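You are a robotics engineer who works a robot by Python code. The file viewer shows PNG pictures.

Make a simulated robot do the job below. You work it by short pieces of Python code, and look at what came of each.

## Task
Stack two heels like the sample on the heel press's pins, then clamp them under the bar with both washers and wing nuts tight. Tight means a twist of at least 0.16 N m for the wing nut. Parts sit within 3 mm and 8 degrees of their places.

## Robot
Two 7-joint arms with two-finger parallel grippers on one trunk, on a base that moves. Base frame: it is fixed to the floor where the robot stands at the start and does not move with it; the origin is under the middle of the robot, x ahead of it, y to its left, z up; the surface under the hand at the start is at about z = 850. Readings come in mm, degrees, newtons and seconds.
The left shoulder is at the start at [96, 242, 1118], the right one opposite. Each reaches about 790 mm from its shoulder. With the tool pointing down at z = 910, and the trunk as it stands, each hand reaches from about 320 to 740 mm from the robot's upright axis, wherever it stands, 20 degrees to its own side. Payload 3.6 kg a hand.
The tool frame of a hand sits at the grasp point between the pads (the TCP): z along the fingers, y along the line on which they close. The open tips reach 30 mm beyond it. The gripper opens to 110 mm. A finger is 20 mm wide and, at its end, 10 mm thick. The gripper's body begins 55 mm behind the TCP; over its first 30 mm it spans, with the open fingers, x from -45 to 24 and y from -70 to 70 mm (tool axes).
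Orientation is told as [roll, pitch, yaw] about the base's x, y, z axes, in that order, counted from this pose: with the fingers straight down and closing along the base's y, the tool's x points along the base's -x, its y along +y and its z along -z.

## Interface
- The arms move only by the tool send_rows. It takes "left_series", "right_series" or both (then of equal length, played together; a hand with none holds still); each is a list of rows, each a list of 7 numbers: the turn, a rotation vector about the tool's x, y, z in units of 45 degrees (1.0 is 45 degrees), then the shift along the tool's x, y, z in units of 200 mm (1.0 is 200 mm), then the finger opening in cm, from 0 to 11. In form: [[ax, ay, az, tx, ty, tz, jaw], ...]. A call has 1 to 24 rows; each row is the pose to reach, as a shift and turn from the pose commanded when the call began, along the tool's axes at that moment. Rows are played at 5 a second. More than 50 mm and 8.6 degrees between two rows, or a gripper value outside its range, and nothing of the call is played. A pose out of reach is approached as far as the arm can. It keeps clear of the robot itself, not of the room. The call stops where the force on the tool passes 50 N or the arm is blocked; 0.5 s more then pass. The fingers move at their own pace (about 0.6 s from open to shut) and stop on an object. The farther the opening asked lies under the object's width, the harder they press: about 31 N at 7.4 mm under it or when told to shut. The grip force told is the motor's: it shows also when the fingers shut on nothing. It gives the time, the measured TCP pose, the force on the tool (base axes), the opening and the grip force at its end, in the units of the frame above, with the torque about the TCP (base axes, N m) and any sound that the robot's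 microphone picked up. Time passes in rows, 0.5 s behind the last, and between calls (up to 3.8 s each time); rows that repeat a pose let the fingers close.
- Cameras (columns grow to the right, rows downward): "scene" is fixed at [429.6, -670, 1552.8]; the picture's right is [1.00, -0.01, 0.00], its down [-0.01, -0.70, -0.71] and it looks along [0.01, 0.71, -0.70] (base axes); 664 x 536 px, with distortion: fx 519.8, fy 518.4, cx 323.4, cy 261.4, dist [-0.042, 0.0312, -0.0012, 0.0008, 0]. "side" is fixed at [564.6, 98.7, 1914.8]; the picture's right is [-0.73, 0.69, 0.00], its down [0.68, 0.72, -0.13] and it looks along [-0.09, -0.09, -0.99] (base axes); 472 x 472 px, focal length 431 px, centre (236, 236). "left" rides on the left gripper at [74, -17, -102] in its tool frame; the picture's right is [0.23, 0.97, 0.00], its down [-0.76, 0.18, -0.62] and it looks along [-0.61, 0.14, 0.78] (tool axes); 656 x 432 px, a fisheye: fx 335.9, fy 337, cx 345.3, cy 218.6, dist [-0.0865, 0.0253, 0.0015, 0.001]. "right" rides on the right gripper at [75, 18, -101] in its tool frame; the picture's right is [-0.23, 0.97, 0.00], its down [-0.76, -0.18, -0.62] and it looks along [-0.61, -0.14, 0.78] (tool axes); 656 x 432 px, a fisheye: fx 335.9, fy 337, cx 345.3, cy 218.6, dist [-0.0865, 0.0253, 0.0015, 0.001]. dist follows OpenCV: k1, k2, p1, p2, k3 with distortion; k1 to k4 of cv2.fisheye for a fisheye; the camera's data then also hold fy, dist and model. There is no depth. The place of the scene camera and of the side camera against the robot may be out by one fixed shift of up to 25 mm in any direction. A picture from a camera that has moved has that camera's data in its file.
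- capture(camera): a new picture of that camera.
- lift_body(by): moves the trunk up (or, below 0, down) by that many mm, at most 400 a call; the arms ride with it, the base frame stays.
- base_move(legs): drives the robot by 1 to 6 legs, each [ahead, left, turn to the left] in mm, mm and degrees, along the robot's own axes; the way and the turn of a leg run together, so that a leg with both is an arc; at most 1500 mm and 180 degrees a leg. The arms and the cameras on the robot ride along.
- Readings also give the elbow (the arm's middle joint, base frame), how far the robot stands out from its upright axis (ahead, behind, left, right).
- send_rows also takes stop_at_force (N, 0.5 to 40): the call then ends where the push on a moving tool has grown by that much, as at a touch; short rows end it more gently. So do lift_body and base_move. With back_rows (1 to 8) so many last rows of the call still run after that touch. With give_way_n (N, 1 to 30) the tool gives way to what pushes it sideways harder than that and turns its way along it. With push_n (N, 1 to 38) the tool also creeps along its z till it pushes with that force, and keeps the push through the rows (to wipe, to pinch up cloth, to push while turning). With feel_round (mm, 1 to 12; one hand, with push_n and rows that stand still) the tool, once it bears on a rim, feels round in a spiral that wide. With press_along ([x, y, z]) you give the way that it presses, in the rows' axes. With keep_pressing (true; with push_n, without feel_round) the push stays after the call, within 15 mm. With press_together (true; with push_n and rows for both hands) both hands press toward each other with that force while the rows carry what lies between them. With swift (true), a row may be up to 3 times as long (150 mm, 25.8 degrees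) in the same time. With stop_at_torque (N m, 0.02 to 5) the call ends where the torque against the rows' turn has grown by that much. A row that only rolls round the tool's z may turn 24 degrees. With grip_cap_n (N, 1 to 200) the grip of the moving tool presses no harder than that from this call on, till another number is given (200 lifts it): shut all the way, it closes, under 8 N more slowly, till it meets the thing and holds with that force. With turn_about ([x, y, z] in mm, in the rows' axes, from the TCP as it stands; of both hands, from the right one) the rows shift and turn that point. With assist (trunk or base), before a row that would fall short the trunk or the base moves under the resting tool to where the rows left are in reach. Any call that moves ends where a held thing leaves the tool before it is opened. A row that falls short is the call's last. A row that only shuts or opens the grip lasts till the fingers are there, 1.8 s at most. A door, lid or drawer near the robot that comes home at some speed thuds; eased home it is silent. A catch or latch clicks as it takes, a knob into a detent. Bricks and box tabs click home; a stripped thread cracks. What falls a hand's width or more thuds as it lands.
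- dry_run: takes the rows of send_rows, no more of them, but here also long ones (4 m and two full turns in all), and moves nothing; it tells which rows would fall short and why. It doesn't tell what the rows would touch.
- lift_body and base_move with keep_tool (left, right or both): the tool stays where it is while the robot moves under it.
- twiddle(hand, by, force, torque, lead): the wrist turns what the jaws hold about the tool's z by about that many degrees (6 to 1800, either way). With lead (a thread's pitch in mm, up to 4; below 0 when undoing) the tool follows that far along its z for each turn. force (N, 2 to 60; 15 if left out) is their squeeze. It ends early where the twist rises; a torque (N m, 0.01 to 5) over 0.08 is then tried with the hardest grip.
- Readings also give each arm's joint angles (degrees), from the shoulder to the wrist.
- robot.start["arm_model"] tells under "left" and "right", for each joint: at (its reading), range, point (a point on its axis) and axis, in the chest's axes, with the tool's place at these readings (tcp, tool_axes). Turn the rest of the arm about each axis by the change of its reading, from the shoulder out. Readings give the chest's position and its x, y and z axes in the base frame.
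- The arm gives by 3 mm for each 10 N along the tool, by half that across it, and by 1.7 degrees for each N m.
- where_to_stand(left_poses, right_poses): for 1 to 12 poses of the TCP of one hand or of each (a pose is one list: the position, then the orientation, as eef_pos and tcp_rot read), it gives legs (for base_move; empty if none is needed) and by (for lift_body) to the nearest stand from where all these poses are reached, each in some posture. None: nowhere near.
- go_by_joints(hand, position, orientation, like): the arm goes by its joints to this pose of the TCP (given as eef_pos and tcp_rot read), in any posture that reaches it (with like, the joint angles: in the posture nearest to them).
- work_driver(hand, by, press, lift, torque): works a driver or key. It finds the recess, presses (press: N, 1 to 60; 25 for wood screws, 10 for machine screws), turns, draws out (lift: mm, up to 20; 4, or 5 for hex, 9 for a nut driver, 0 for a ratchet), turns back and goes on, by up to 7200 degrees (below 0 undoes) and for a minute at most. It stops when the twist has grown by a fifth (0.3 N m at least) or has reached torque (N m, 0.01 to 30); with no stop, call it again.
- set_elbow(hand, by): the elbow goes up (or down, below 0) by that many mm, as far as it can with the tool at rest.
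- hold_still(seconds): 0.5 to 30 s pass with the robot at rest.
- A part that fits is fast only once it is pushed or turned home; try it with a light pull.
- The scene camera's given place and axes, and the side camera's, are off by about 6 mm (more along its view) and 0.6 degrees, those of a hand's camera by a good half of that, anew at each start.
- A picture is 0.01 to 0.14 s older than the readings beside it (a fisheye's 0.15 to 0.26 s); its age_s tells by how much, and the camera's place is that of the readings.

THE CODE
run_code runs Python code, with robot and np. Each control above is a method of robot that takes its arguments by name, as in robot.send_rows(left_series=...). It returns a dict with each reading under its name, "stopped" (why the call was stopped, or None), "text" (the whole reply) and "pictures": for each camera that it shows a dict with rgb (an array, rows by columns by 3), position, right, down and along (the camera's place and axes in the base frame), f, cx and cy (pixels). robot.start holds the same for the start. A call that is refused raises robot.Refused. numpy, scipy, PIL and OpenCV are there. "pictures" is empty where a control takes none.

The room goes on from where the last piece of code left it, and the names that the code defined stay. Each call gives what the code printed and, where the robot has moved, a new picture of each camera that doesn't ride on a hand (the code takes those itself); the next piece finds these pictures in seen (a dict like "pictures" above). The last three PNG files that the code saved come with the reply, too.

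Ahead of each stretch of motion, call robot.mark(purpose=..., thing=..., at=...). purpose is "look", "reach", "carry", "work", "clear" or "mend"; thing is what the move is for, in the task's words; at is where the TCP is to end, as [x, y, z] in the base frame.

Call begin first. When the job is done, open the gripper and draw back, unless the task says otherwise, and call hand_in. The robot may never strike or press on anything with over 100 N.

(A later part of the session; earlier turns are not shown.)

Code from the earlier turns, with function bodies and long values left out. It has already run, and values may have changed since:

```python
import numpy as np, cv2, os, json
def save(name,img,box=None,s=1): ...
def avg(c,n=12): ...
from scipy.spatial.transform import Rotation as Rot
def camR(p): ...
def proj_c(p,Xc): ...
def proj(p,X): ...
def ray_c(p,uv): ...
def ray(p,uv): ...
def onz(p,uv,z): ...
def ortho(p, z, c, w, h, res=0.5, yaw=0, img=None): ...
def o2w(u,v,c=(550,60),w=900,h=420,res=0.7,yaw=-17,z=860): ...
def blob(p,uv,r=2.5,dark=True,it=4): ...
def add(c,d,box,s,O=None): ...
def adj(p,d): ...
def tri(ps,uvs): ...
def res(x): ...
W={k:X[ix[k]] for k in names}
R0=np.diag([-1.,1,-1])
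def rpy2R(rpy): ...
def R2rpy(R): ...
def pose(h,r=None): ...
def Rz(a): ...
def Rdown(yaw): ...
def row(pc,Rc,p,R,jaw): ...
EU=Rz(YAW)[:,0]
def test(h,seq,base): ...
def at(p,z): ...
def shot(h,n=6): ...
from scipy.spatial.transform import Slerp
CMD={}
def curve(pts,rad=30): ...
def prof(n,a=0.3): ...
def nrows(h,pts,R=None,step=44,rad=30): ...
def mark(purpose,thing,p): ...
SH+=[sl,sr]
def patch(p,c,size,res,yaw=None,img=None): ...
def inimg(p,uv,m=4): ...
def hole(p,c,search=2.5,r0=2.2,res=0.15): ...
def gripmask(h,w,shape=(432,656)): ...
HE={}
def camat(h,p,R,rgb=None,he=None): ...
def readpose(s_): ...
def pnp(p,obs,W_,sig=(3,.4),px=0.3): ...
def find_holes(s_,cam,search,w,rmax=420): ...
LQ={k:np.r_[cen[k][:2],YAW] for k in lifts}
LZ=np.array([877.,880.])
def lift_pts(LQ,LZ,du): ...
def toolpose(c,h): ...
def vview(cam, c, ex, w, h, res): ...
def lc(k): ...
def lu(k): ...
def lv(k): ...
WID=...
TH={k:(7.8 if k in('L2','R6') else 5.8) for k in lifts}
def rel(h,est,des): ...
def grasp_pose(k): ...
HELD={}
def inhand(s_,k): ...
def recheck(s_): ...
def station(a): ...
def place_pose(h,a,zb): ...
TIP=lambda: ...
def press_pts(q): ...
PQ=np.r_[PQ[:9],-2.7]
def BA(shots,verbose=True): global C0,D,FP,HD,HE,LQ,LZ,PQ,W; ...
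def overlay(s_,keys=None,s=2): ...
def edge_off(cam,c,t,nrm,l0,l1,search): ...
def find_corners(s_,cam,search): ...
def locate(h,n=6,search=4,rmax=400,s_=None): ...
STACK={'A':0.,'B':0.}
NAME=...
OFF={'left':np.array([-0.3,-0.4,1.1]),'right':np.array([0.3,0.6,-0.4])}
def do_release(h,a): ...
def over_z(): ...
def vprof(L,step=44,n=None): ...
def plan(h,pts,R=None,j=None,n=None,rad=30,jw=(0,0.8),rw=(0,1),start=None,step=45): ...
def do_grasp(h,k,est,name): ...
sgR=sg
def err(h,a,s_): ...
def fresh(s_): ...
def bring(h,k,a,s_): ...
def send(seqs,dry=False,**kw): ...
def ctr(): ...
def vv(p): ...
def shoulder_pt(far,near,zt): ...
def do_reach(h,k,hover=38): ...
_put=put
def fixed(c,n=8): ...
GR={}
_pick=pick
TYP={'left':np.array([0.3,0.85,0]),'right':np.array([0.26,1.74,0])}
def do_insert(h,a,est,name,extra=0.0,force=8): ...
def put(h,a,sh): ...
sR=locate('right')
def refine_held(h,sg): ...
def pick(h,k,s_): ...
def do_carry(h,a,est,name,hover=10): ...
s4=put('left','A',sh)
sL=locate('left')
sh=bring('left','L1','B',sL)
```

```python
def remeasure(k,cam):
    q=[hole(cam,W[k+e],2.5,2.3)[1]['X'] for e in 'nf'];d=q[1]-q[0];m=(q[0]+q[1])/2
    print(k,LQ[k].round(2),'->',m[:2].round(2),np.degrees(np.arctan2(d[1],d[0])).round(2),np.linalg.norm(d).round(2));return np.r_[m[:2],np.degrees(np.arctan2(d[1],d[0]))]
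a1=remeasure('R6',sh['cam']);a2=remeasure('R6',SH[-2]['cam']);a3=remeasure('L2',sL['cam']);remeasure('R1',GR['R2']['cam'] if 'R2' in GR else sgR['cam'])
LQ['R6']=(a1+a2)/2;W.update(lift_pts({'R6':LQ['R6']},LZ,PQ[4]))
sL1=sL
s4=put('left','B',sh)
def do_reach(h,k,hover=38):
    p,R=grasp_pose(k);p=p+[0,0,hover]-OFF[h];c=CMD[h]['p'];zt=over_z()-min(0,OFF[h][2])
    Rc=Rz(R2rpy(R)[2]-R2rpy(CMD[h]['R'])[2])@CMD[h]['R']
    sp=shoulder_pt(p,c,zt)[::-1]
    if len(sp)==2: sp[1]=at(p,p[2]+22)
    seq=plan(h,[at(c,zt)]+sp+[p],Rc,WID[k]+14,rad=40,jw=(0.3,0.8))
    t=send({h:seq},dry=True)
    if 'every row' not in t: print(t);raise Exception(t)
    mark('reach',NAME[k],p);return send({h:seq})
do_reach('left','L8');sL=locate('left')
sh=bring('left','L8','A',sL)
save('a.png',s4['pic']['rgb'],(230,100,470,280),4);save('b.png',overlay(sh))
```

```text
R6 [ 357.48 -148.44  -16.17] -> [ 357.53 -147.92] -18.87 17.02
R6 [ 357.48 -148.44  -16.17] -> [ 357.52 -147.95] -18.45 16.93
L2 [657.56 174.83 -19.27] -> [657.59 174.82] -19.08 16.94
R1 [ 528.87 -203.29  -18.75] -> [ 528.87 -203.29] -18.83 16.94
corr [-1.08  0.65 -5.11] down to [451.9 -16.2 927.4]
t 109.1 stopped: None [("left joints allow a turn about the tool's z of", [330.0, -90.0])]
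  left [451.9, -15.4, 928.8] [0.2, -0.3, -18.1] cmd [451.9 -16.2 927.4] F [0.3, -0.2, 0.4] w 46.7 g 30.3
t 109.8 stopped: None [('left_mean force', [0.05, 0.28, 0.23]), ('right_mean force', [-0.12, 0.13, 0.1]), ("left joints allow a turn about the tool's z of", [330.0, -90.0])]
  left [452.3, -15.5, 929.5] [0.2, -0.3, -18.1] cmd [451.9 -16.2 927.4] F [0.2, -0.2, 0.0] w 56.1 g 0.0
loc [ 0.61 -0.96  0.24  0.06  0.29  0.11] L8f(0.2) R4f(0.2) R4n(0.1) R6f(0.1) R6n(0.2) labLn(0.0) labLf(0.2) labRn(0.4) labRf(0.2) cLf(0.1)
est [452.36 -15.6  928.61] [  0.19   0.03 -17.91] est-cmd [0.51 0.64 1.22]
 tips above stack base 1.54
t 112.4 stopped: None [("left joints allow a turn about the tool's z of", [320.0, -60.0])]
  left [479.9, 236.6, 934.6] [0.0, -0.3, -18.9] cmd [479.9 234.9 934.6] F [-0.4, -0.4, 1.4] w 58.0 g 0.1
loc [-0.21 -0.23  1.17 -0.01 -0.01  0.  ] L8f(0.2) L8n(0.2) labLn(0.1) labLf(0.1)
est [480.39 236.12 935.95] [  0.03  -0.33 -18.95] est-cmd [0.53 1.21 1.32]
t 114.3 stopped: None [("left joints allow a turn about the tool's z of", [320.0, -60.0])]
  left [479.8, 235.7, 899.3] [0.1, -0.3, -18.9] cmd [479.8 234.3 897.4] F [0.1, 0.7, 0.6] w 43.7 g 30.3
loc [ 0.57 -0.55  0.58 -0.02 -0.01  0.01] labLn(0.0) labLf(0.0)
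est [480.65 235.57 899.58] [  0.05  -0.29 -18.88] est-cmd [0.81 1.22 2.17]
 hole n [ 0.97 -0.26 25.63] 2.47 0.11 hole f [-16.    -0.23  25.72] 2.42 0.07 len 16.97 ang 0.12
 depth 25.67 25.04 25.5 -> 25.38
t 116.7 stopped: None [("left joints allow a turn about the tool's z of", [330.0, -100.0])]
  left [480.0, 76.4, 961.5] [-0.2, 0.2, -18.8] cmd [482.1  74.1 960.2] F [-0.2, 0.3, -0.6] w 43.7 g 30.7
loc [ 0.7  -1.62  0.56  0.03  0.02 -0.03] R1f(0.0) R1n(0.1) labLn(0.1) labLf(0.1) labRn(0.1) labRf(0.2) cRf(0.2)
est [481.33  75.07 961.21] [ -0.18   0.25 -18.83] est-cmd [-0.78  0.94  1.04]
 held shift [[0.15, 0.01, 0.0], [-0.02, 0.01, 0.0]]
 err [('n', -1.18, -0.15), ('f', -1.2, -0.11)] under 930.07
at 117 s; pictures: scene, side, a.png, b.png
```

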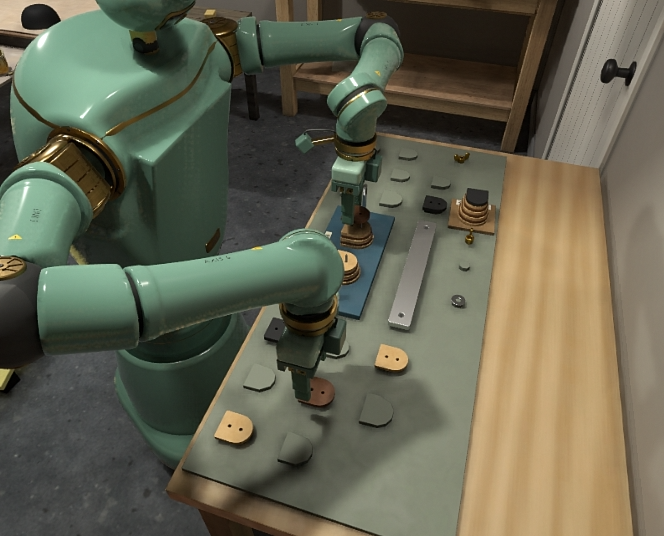

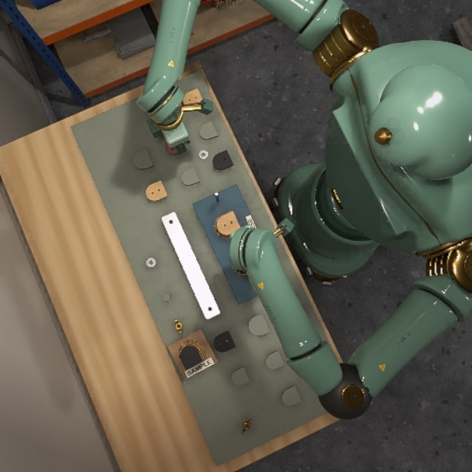

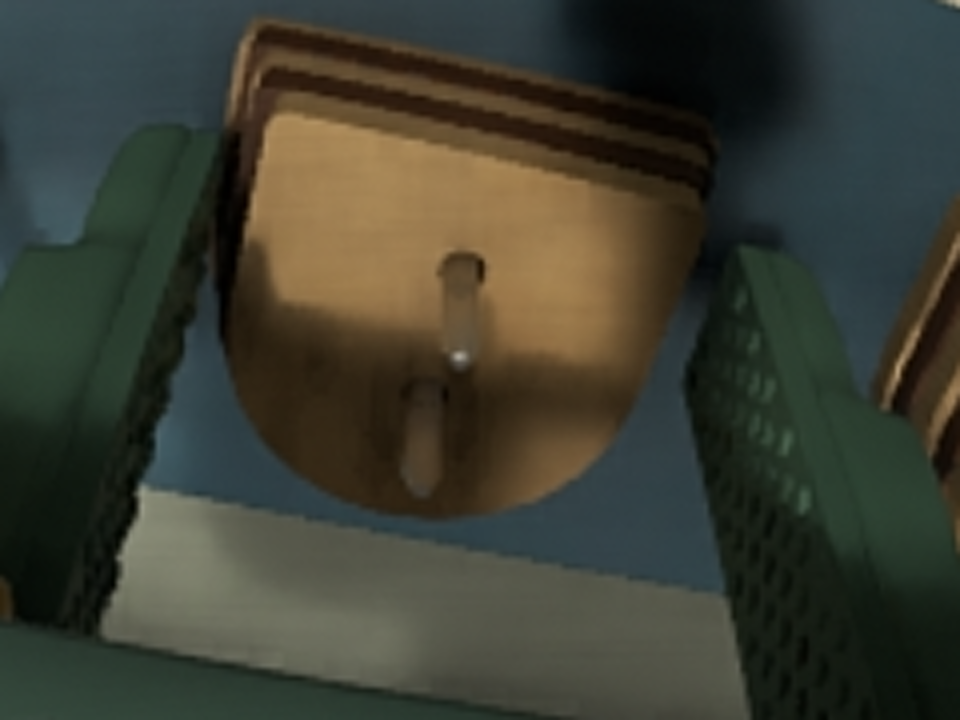

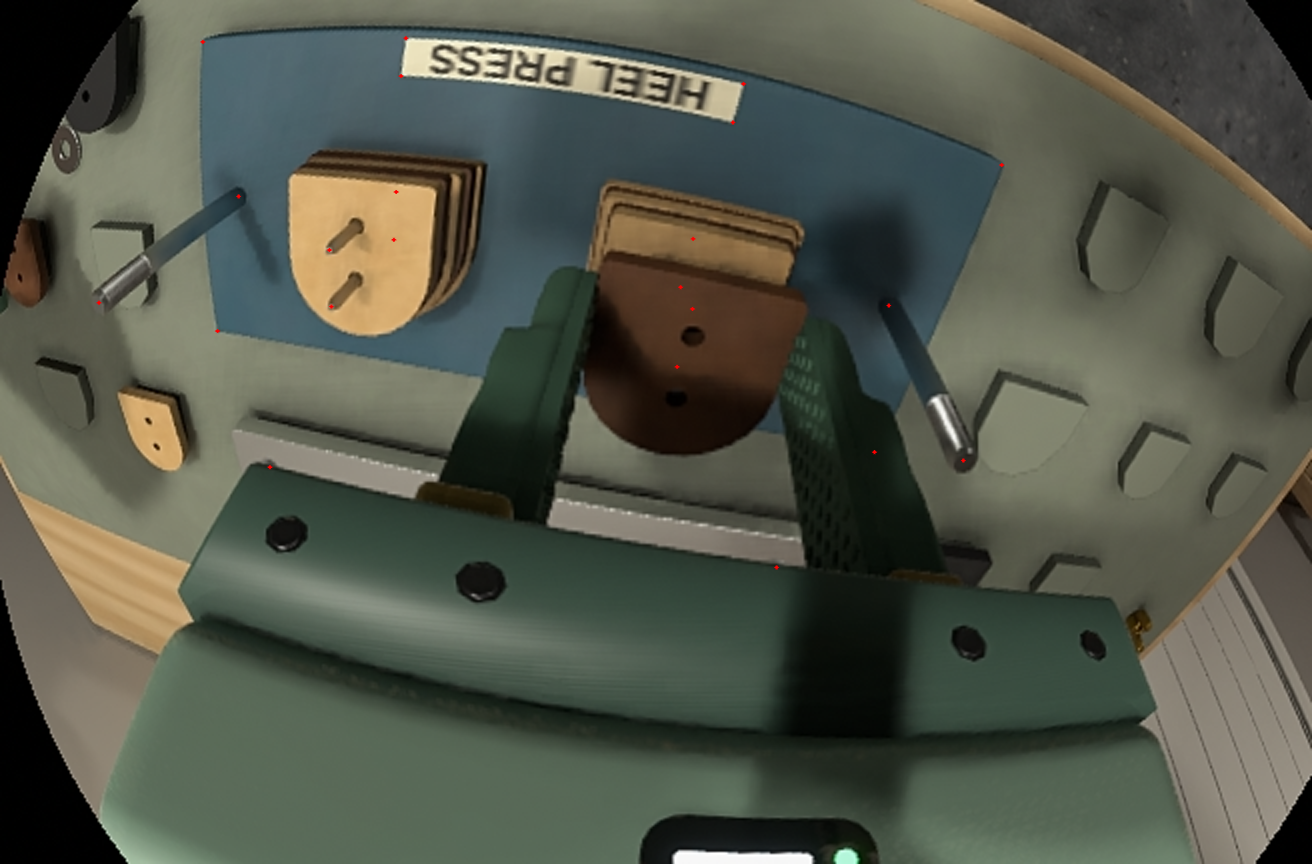

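```python
s4=put('left','A',sh)
pl=grasp_pose('L2')[0]+[0,0,38]
def q_(h,p,R=None,j=None): return dict(p=np.array(p,float),R=CMD[h]['R'] if R is None else R,j=CMD[h]['j'] if j is None else j)
t=send({'left':[q_('left',at(CMD['left']['p'],1000)),q_('left',at(pl,1000)),q_('left',pl)],
 'right':[q_('right',CMD['right']['p'])]*3+[q_('right',at(station('B')-7*EU,1000)),q_('right',at(station('A')-7*EU,1000)),q_('right',at(station('A')-7*EU,938))]},dry=True)
print(t)
save('a.png',s4['pic']['rgb'],(230,100,470,280),4)
if 'every row' in t:
    do_reach('left','L2');sL=locate('left')
    sh=bring('right','R4','B',sR)
    save('b.png',overlay(sh));save('c.png',sL['pic']['rgb'],s=2)
```

```text
corr [ 0.68 -0.19 -5.82] down to [482.5  74.  933.2]
t 118.2 stopped: None [("left joints allow a turn about the tool's z of", [330.0, -100.0])]
  left [482.5, 75.6, 934.3] [-0.2, 0.1, -18.8] cmd [482.5  74.  933.2] F [0.3, 0.0, 2.4] w 43.7 g 30.1
t 118.8 stopped: None [('left_mean force', [0.01, 0.04, 0.32]), ('right_mean force', [0.08, 0.1, -0.05]), ("left joints allow a turn about the tool's z of", [330.0, -100.0])]
  left [482.8, 75.5, 934.5] [-0.2, 0.1, -18.8] cmd [482.5  74.  933.2] F [0.0, 0.1, -0.4] w 52.6 g 0.1
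loc [-0.35 -0.3   0.21  0.03  0.02 -0.02] R1f(0.1) R1n(0.0) labLn(0.1) labLf(0.1) labRn(0.2) labRf(0.2) cRf(0.1)
est [482.46  75.87 934.35] [ -0.13   0.12 -18.78] est-cmd [-0.02  1.85  1.14]
 tips above stack base 1.48
every row is in reach
t 121.3 stopped: None [("left joints allow a turn about the tool's z of", [290.0, -110.0])]
  left [651.4, 174.9, 936.9] [0.0, 0.0, -19.3] cmd [651.  175.3 935. ] F [0.3, -0.1, -1.1] w 55.4 g 0.1
loc [-0.   -1.37 -0.24 -0.02  0.01 -0.01] L2f(0.1) L2n(0.1)
est [651.48 174.06 936.46] [ 5.000e-02  1.000e-02 -1.927e+01] est-cmd [ 0.51 -1.23  1.5 ]
t 123.0 stopped: None [("right joints allow a turn about the tool's z of", [330.0, -20.0])]
  right [408.1, -257.2, 898.0] [0.0, 0.0, -18.5] cmd [ 409.5 -258.9  898.3] F [0.4, -0.7, 0.2] w 44.0 g 22.3
loc [ 0.55  0.56  0.57  0.01 -0.01  0.12] R8f(0.0) R8n(0.1) cRf(0.1)
est [ 408.43 -256.09  898.28] [ -0.04   0.07 -18.36] est-cmd [-1.12  2.84 -0.04]
 hole n [ 1.33 -0.06 24.34] 2.04 0.17 hole f [-1.520e+01 -2.000e-02  2.432e+01] 2.28 0.05 len 16.54 ang 0.14
 depth 24.33 23.77 27.44 -> 24.65
t 125.6 stopped: None [("right joints allow a turn about the tool's z of", [320.0, -50.0])]
  right [451.5, -15.7, 959.8] [0.2, 0.1, -19.0] cmd [451.6 -17.6 962.4] F [0.4, 0.8, -0.1] w 43.8 g 30.6
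loc [ 0.61  0.53  1.33 -0.    0.03 -0.03] L2f(0.2) L2n(0.2) R6f(0.6) R6n(0.7) R8f(0.3) R8n(0.2) labLn(0.0) labLf(0.3) labRn(0.1) labRf(0.4) cLf(0.3)
est [451.87 -14.97 961.23] [  0.15   0.16 -18.98] est-cmd [ 0.31  2.61 -1.15]
 held shift [[0.38, 0.21, 0.0], [-0.64, -0.05, 0.0]]
 err [('n', 0.04, 1.23), ('f', -0.33, 1.23)] under 930.77
Traceback (most recent call last):
  File "code39", line 11, in <module>
    sh=bring('right','R4','B',sR)
  File "code28", line 14, in bring
    if np.abs(dd).max()>0.6: raise Exception('lift moved in the grip')
                             ^^^^^^^^^^^^^^^^^^^^^^^^^^^^^^^^^^^^^^^^^
Exception: lift moved in the grip
at 126 s; pictures: scene, side, a.png
```

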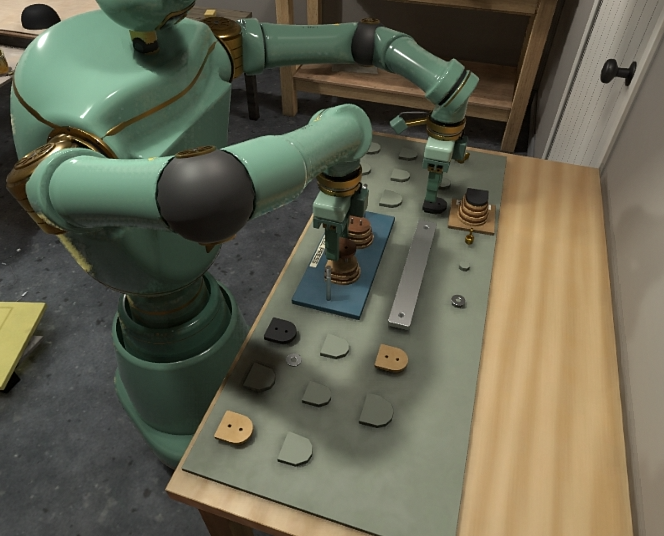

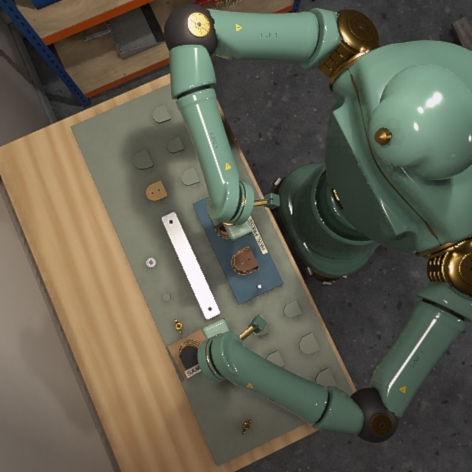

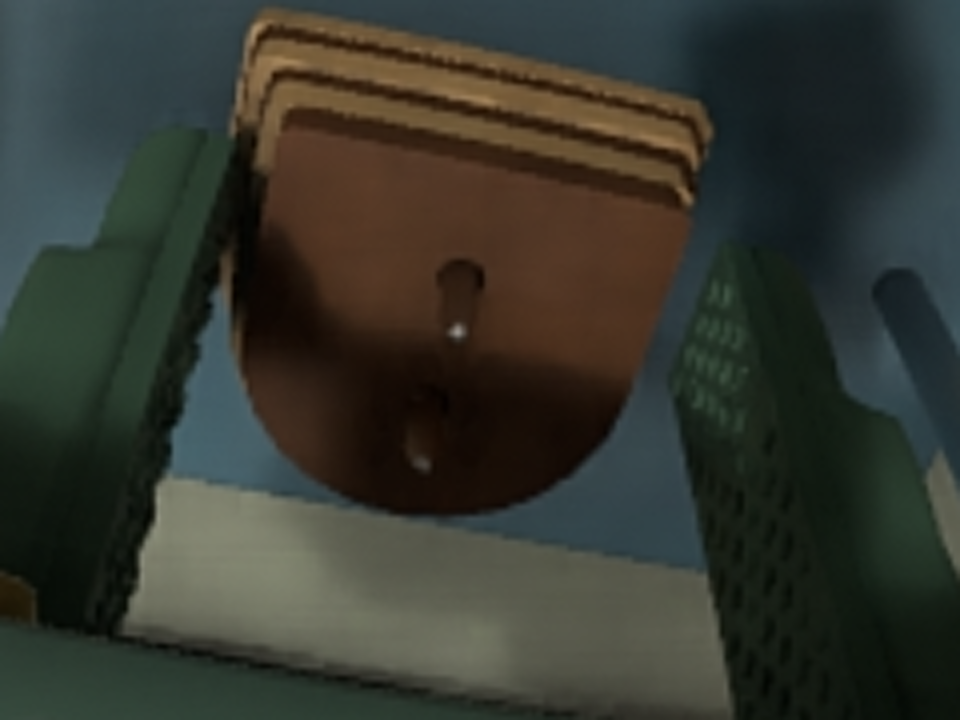

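```python
sh=locate('right')
def heldview(s_):
    h=s_['h'];cam=camat(h,np.zeros(3),R0,s_['pic']['rgb']);H_=HELD[h];m=R0@((H_['n']+H_['f'])/2)
    im,_=ortho(cam,m[2],m,60,60,0.1,0);im=(255*(im/255.)**0.55).astype(np.uint8)
    for e in 'nf':
        q=R0@H_[e]-m;cv2.circle(im,(int(299.5-q[1]*10),int(299.5-q[0]*10)),24,(0,255,0),1)
    return im
save('a.png',np.hstack([heldview(GR['R4']),heldview(sh)]));save('c.png',sL['pic']['rgb'],s=2)
```

```text
loc [ 0.62  0.52  1.33  0.    0.04 -0.03] L2f(0.3) L2n(0.2) R6f(0.5) R6n(0.7) R8f(0.3) R8n(0.2) labLn(0.0) labLf(0.3) labRn(0.1) labRf(0.4) cLf(0.3)
est [451.88 -14.97 961.22] [  0.16   0.17 -18.97] est-cmd [ 0.32  2.61 -1.15]
at 126 s; pictures: a.png, c.png
```

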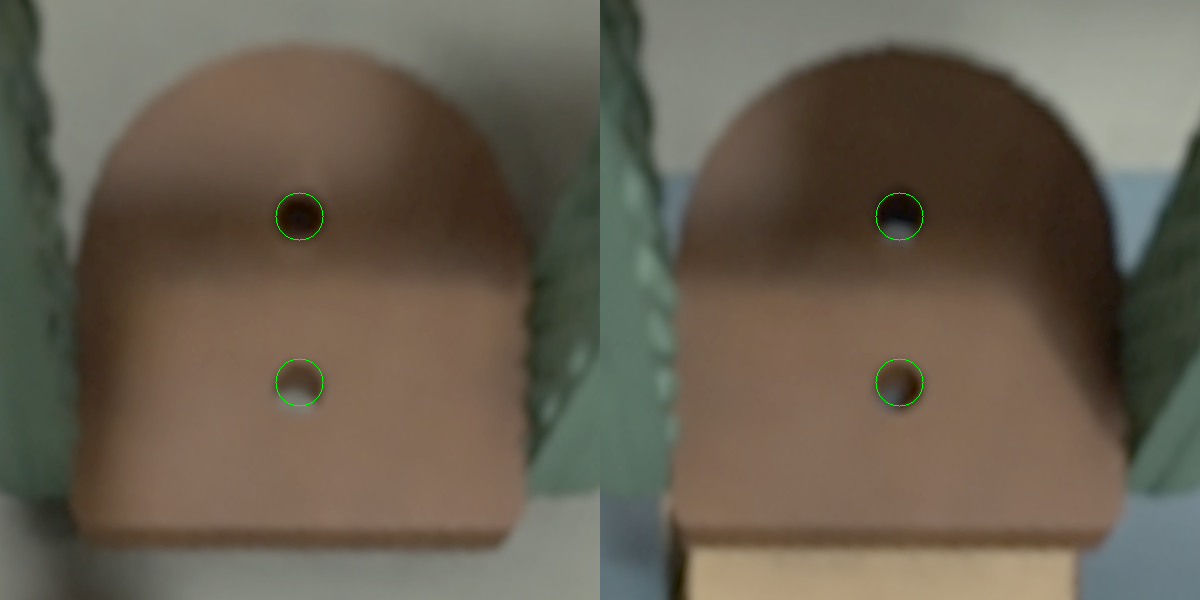

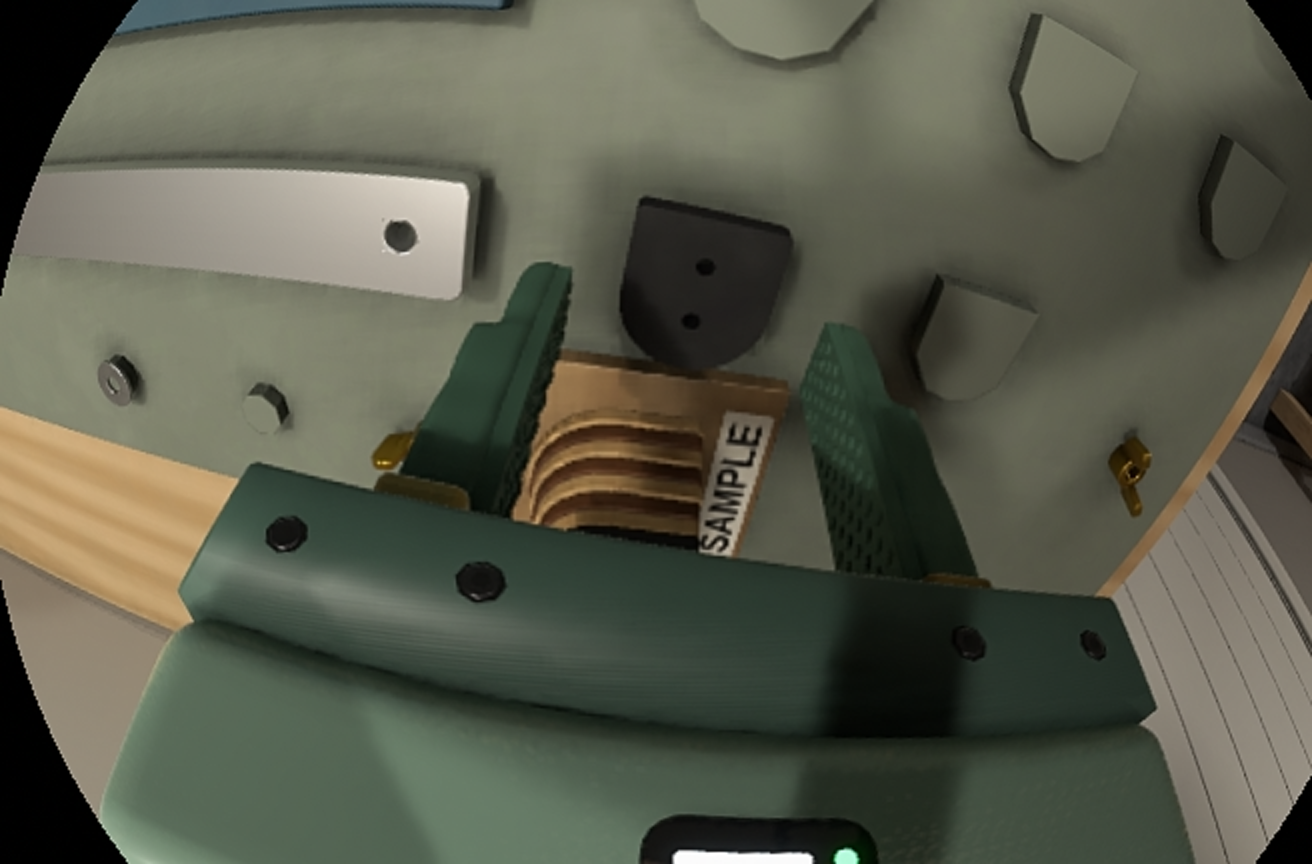

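```python
H_=HELD['right'];H_['n']=H_['n']+[0.4,0,0];c=HE['right']['position']
for e in 'nf': H_[e]=c+(H_[e]-c)*(24.3-c[2])/(H_[e][2]-c[2])
def bring(h,k,a,s_):
    sg=pick(h,k,s_);do_carry(h,a,sg['est'],NAME[k]);sh=locate(h);dd=recheck(sh);err(h,a,sh)
    if np.abs(np.mean(dd,0)).max()>0.6: print('CHECK: lift may have moved in the grip')
    return sh
s4=put('right','B',sh)
do_reach('right','R8');sR=locate('right')
sh=bring('right','R8','A',sR)
save('a.png',s4['pic']['rgb'],(230,100,470,280),4);save('b.png',overlay(sh))
```

```text
corr [ 0.17 -0.9  -5.93] down to [451.8 -18.1 935.3]
t 127.2 stopped: None [("right joints allow a turn about the tool's z of", [320.0, -50.0])]
  right [451.6, -16.5, 932.8] [0.1, 0.0, -19.0] cmd [451.8 -18.1 935.3] F [0.3, 0.1, 1.0] w 43.8 g 30.5
t 127.8 stopped: None [('left_mean force', [-0.2, 0.14, -0.08]), ('right_mean force', [0.35, 0.0, -0.11]), ("right joints allow a turn about the tool's z of", [320.0, -50.0])]
  right [451.1, -16.4, 933.2] [-0.4, -0.1, -19.0] cmd [451.8 -18.1 935.3] F [-0.9, 1.3, 0.0] w 53.1 g 0.1
loc [ 0.12  0.08  0.79  0.02 -0.06  0.04] L2n(0.4) R6f(0.3) R6n(0.4) R8f(0.7) labLn(0.1) labLf(0.3) labRn(0.1) labRf(0.4) cLf(0.2)
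est [451.3  -16.45 934.48] [ -0.4   -0.09 -18.9 ] est-cmd [-0.53  1.69 -0.83]
 tips above stack base 1.61
t 130.7 stopped: None [("right joints allow a turn about the tool's z of", [340.0, 0.0])]
  right [292.5, -313.0, 936.6] [-0.2, -0.1, -18.9] cmd [ 294.9 -314.2  936.7] F [0.5, 0.0, 1.1] w 55.9 g 0.1
loc [ 1.3   1.18  0.06  0.05 -0.03 -0.06] R6f(0.1) R6n(0.1) R8f(0.0) R8n(0.1)
est [ 293.72 -311.11  936.42] [ -0.17  -0.12 -18.92] est-cmd [-1.2   3.1  -0.25]
t 132.8 stopped: None [("right joints allow a turn about the tool's z of", [340.0, 0.0])]
  right [294.7, -313.7, 896.8] [0.1, 0.1, -18.9] cmd [ 295.6 -315.6  898.1] F [-0.6, 0.5, 0.4] w 41.0 g 31.0
loc [ 0.69 -0.35  0.32 -0.   -0.01 -0.01] R6f(0.0)
est [ 294.68 -314.34  897.1 ] [  0.06   0.11 -18.9 ] est-cmd [-0.9   1.28 -1.  ]
 hole n [ 1.74  0.07 23.15] 2.39 0.02 hole f [-15.2    0.03  23.12] 2.28 0.03 len 16.94 ang -0.15
 depth 23.14 22.82 23.24 -> 23.01
t 136.1 stopped: None [("right joints allow a turn about the tool's z of", [320.0, -50.0])]
  right [482.5, 74.9, 959.8] [0.1, 0.1, -18.9] cmd [483.1  72.7 959.8] F [0.7, 0.1, -0.1] w 41.0 g 30.6
loc [ 1.7   0.06 -0.81 -0.33  0.08 -0.05] R6f(0.3) R6n(0.2) labLn(0.0) labLf(0.2) labRn(0.1) labRf(0.2) cRf(0.4) cLf(0.8)
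est [484.19  74.46 958.66] [ -0.26   0.1  -18.88] est-cmd [ 1.08  1.8  -1.19]
 held shift [[-0.14, 0.03, 0.0], [-0.43, 0.05, 0.0]]
 err [('n', 1.12, 0.55), ('f', 1.09, 0.5)] under 929.84
at 136 s; pictures: scene, side, a.png, b.png
```

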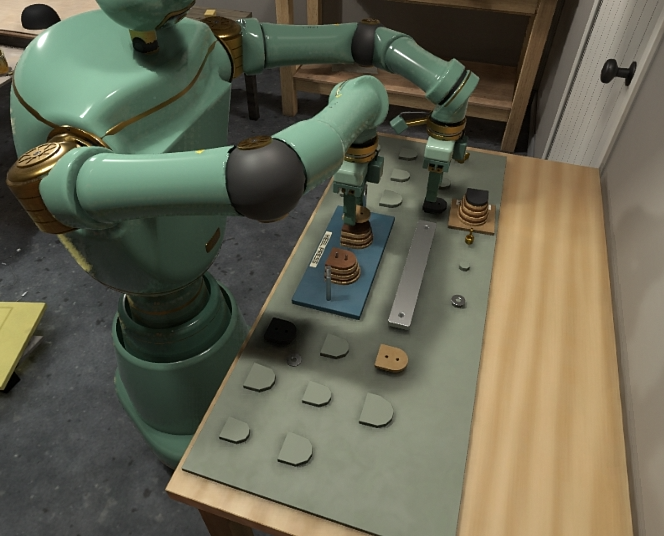

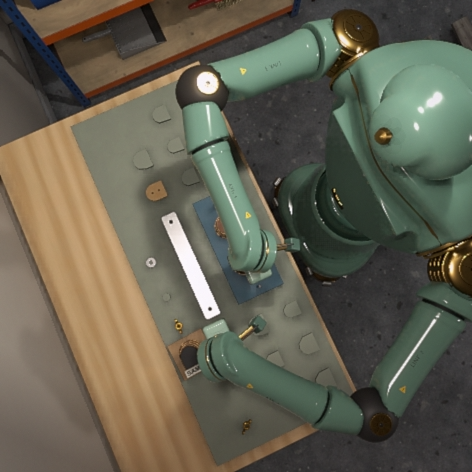

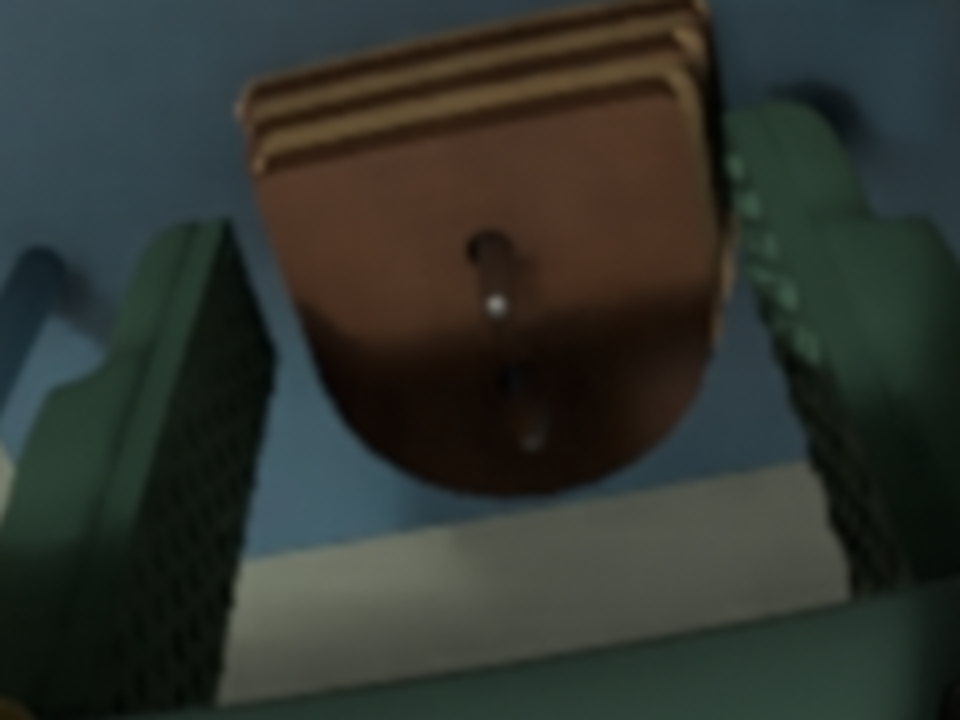

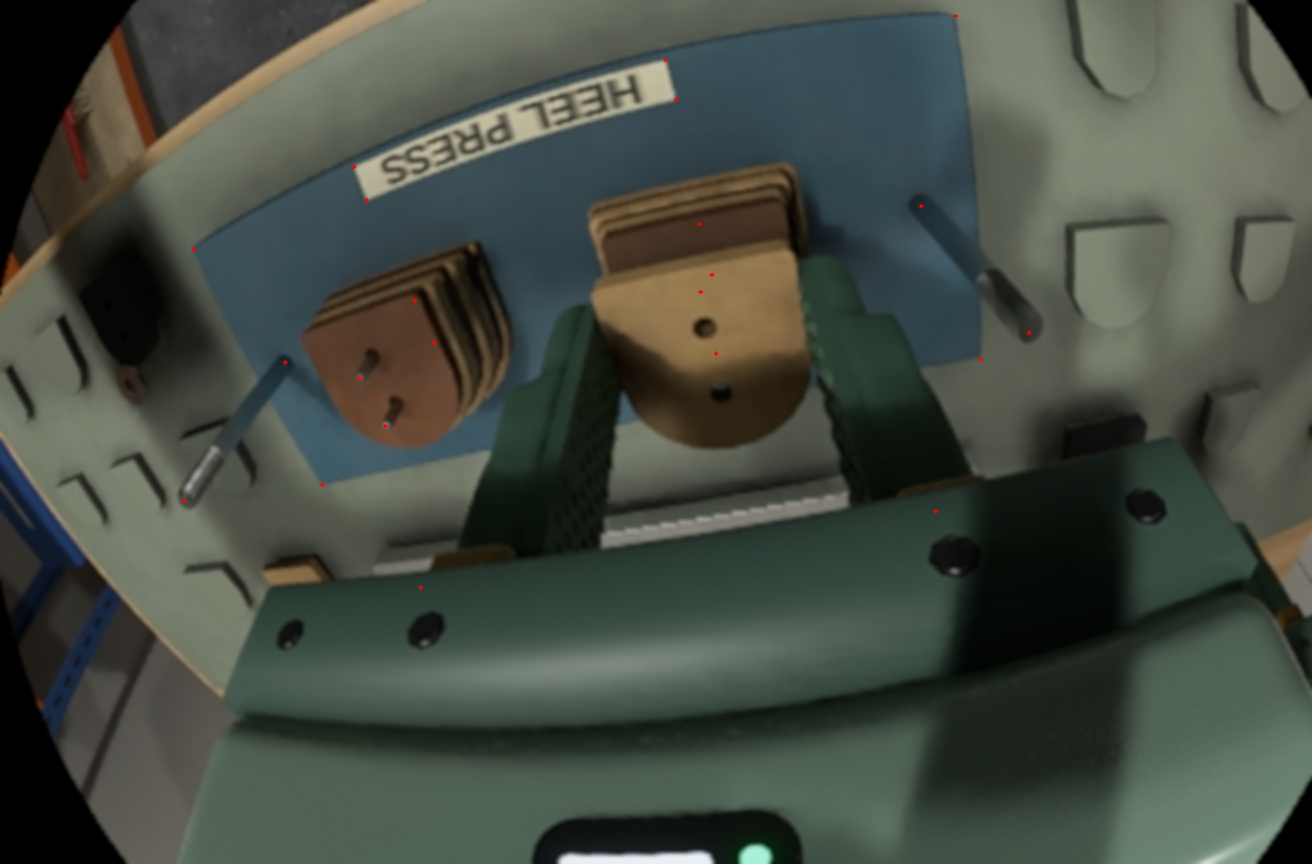

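```python
for a in 'AB': STACK[a]+=0.4
s4=put('right','A',sh)
do_reach('right','R1');sR=locate('right')
sh=bring('right','R1','B',sR)
save('a.png',s4['pic']['rgb'],(230,100,470,280),4);save('b.png',overlay(sh));save('c.png',sR['pic']['rgb'],s=2);sR1=sR
```

```text
corr [-0.84 -0.16 -5.64] down to [482.7  72.6 940.4]
t 137.3 stopped: None [("right joints allow a turn about the tool's z of", [320.0, -50.0])]
  right [484.9, 74.8, 938.6] [0.1, 0.2, -18.9] cmd [482.7  72.6 940.4] F [-1.5, -0.1, 0.0] w 41.0 g 30.5
t 138.1 stopped: None [('left_mean force', [0.3, 0.04, -0.03]), ('right_mean force', [0.09, -0.1, 0.1]), ("right joints allow a turn about the tool's z of", [320.0, -50.0])]
  right [484.9, 74.6, 938.4] [0.2, 0.0, -18.9] cmd [482.7  72.6 940.4] F [-0.3, -0.1, -0.2] w 50.0 g 0.1
loc [ 0.28  0.34 -0.67 -0.3   0.04 -0.05] R6f(0.1) R6n(0.5) labLn(0.1) labLf(0.1) labRn(0.1) labRf(0.1) cRf(0.1)
est [484.46  73.96 938.11] [ -0.16  -0.   -18.89] est-cmd [ 1.8   1.38 -2.33]
 tips above stack base -0.96
t 140.8 stopped: None [("right joints allow a turn about the tool's z of", [350.0, -10.0])]
  right [519.7, -200.9, 936.3] [-0.1, 0.1, -19.1] cmd [ 520.4 -202.4  938.2] F [0.7, 0.6, 0.0] w 55.7 g 0.1
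loc [-0.45 -0.07  0.14 -0.    0.    0.01] R1f(0.1) R1n(0.1)
est [ 518.31 -201.71  936.74] [ -0.12   0.19 -19.04] est-cmd [-2.13  0.71 -1.44]
t 142.4 stopped: None [("right joints allow a turn about the tool's z of", [350.0, -20.0])]
  right [524.6, -201.3, 897.4] [0.3, -0.1, -19.0] cmd [ 524.4 -201.7  899.3] F [0.4, -0.4, 0.2] w 41.0 g 21.6
est [ 523.82 -201.04  897.7 ] [  0.23  -0.06 -18.91] est-cmd [-0.55  0.71 -1.58]
 hole n [ 2.49  0.28 23.76] 2.38 0.02 hole f [-14.55   0.2   23.77] 2.27 0.05 len 17.04 ang -0.26
 depth 23.76 23.76 23.14 -> 23.64
t 144.9 stopped: None [("right joints allow a turn about the tool's z of", [320.0, -50.0])]
  right [452.1, -15.8, 960.0] [0.3, -0.1, -19.0] cmd [452.  -18.3 962. ] F [0.0, -0.7, -1.0] w 40.7 g 30.2
loc [-0.2   0.73  1.56 -0.17  0.02 -0.  ] L2f(0.4) L2n(0.2) R6f(0.1) R6n(0.3) labLn(0.0) labLf(0.3) labRn(0.0) labRf(0.3) cLf(0.3)
est [451.13 -15.38 961.52] [  0.1   -0.08 -18.93] est-cmd [-0.83  2.92 -0.46]
 held shift [[-0.16, -0.11, 0.0], [0.01, -0.02, 0.0]]
 err [('n', -1.81, 0.96), ('f', -1.74, 0.86)] under 932.08
at 145 s; pictures: scene, side, a.png, b.png, c.png
```

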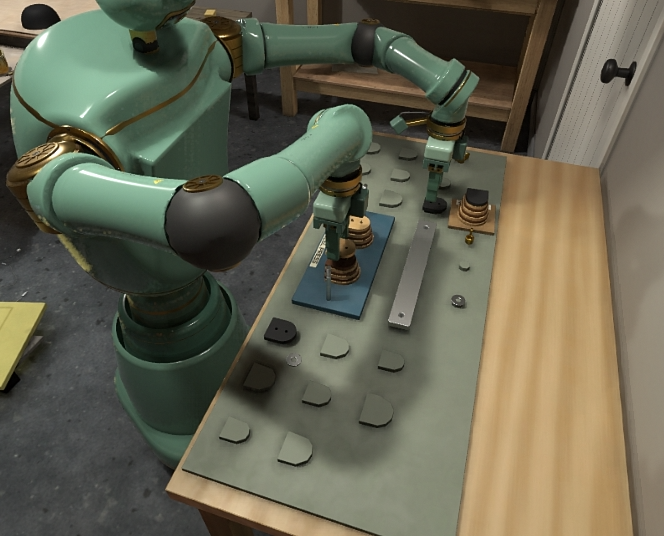

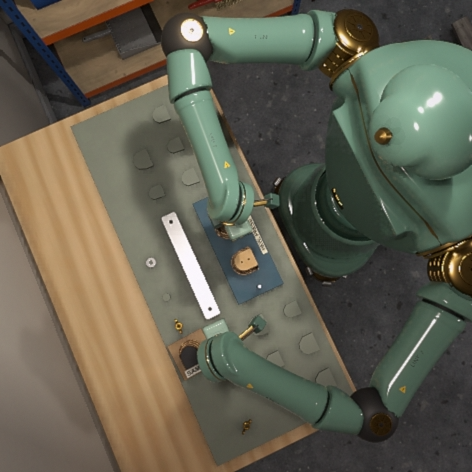

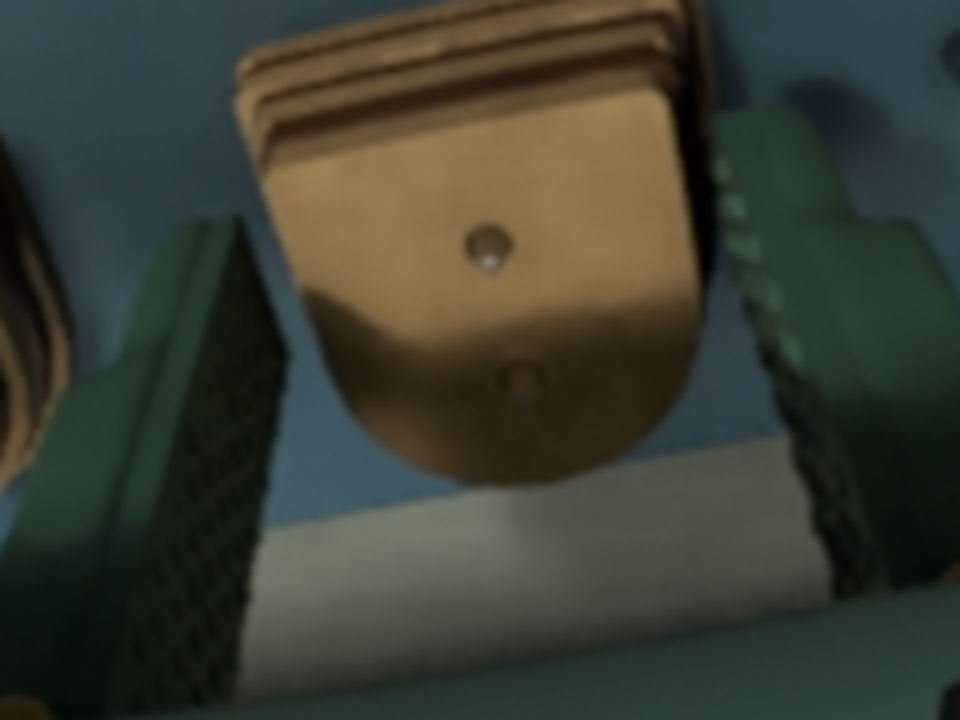

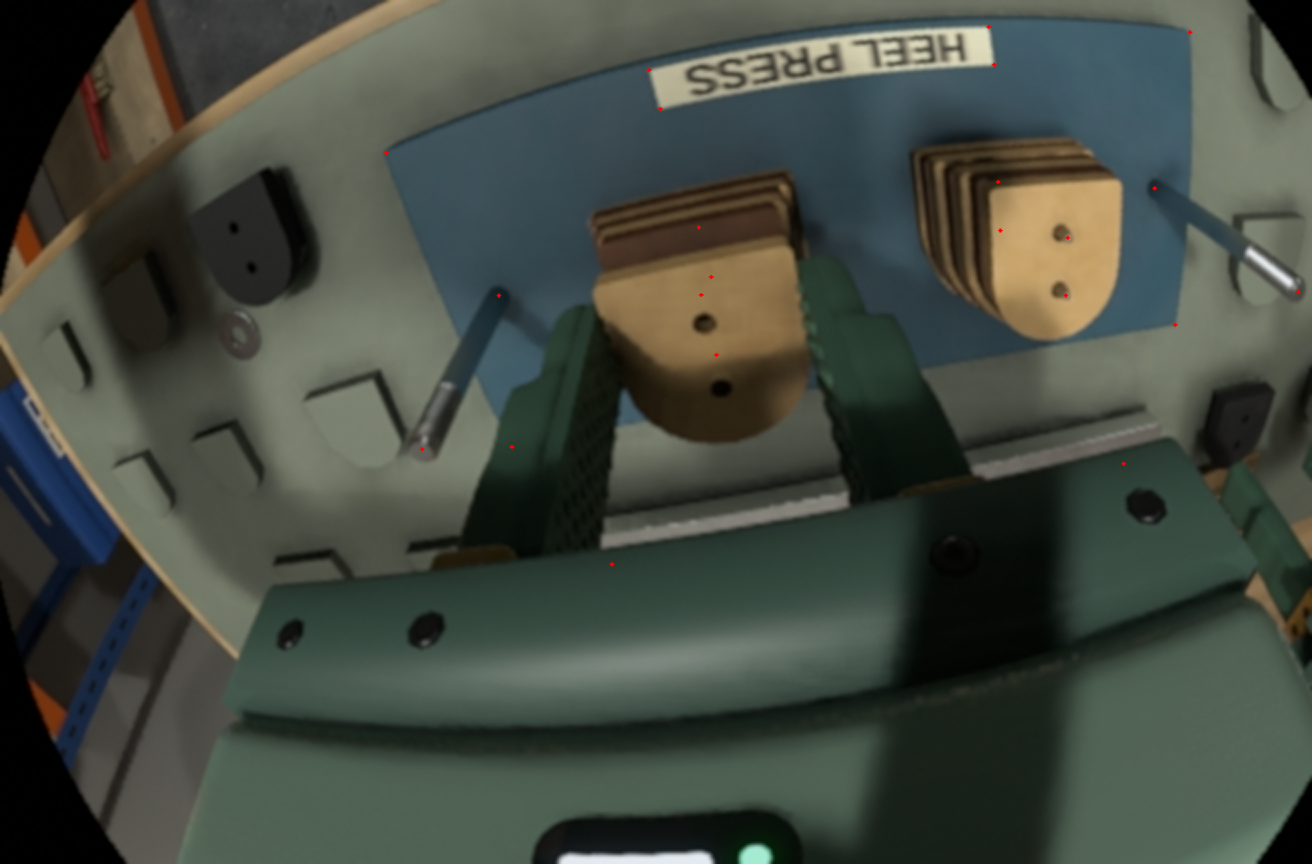

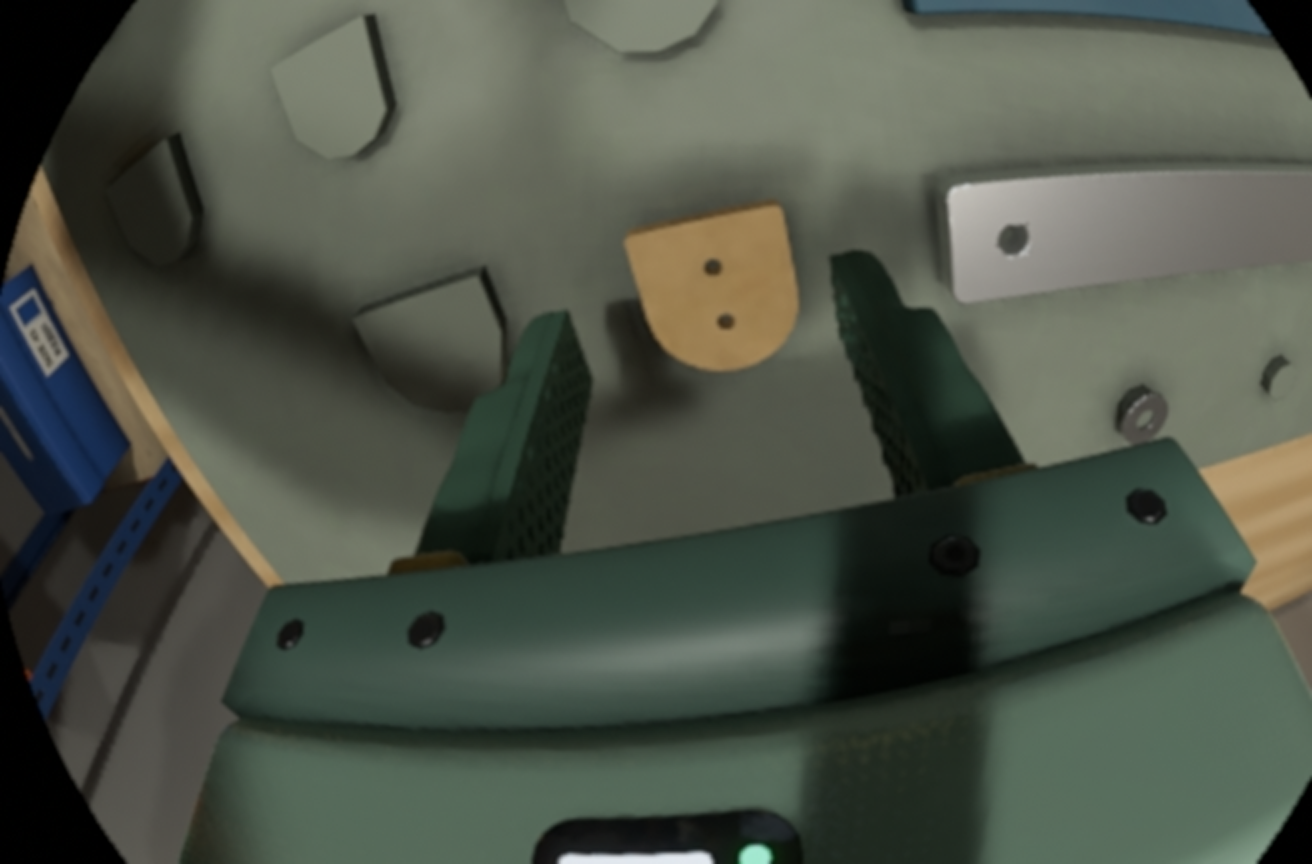

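```python
s4=put('right','B',sh)
def grasp_pose(k):
    p=lc(k)-7*lu(k);p[2]=p[2]-TH[k]+(0.5 if k in('L2','R6') else -0.3)+30;return p,Rdown(LQ[k][2])
do_reach('right','R6');sR=locate('right');sL2=sL
sh=bring('left','L2','A',sL)
save('a.png',s4['pic']['rgb'],(230,100,470,280),4);save('b.png',overlay(sh));save('c.png',np.hstack([heldview(GR['L2']),heldview(sh)]))
```

```text
corr [ 0.93 -0.93 -6.54] down to [452.5 -18.8 941.1]
t 146.1 stopped: None [("right joints allow a turn about the tool's z of", [320.0, -50.0])]
  right [453.3, -15.5, 939.9] [0.3, 0.0, -19.0] cmd [452.5 -18.8 941.1] F [-0.9, -0.3, 0.3] w 40.7 g 30.4
t 146.7 stopped: None [('left_mean force', [-0.05, 0.04, 0.28]), ('right_mean force', [0.18, -0.06, 0.66]), ("right joints allow a turn about the tool's z of", [320.0, -50.0])]
  right [452.5, -17.1, 939.4] [0.0, -0.2, -18.7] cmd [452.5 -18.8 941.1] F [-0.1, 0.0, -0.5] w 49.8 g 0.0
loc [ 0.27  0.98  0.74 -0.34 -0.03  0.24] L2n(0.4) R6f(0.1) R6n(0.2) labLn(0.1) labLf(0.2) labRn(0.0) labRf(0.4) cLf(0.2)
est [452.58 -16.49 940.04] [ -0.36  -0.23 -18.42] est-cmd [ 0.12  2.31 -1.03]
 tips above stack base 0.97
t 149.0 stopped: None [("right joints allow a turn about the tool's z of", [340.0, -40.0])]
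  right [350.8, -146.0, 937.5] [-0.2, -0.1, -19.1] cmd [ 350.8 -148.   937.9] F [0.6, -0.5, -0.9] w 54.9 g 0.0
loc [-0.25 -0.51  0.26 -0.04  0.01  0.08] R6f(0.1) labRn(0.2) labRf(0.3)
est [ 349.43 -146.59  937.51] [ -0.31  -0.08 -18.98] est-cmd [-1.35  1.41 -0.42]
t 150.7 stopped: None [("left joints allow a turn about the tool's z of", [280.0, -90.0])]
  left [650.6, 179.1, 898.6] [0.1, 0.2, -19.2] cmd [650.4 178.4 897.4] F [0.2, -0.6, 0.3] w 41.0 g 23.5
est [650.72 179.38 898.09] [  0.11   0.12 -19.2 ] est-cmd [0.28 1.01 0.69]
 hole n [ 0.81 -0.39 21.89] 2.46 0.04 hole f [-16.1   -0.16  21.86] 2.44 0.05 len 16.91 ang 0.78
 depth 21.88 21.89 22.14 -> 21.98
t 153.3 stopped: None [("left joints allow a turn about the tool's z of", [330.0, -100.0])]
  left [482.7, 75.0, 960.8] [0.1, 0.2, -19.2] cmd [481.9  73.8 958.9] F [-0.6, -0.1, 0.1] w 40.7 g 30.4
loc [ 0.31 -1.06  0.92  0.03  0.02  0.02] labLn(0.1) labLf(0.1) labRn(0.2) labRf(0.2) cRf(0.1)
est [482.77  73.94 961.23] [  0.12   0.22 -19.23] est-cmd [0.9  0.15 2.38]
 held shift [[-0.02, -0.01, 0.0], [0.01, -0.1, 0.0]]
 err [('n', 0.96, -0.7), ('f', 0.94, -0.58)] under 931.44
at 153 s; pictures: scene, side, a.png, b.png, c.png
```

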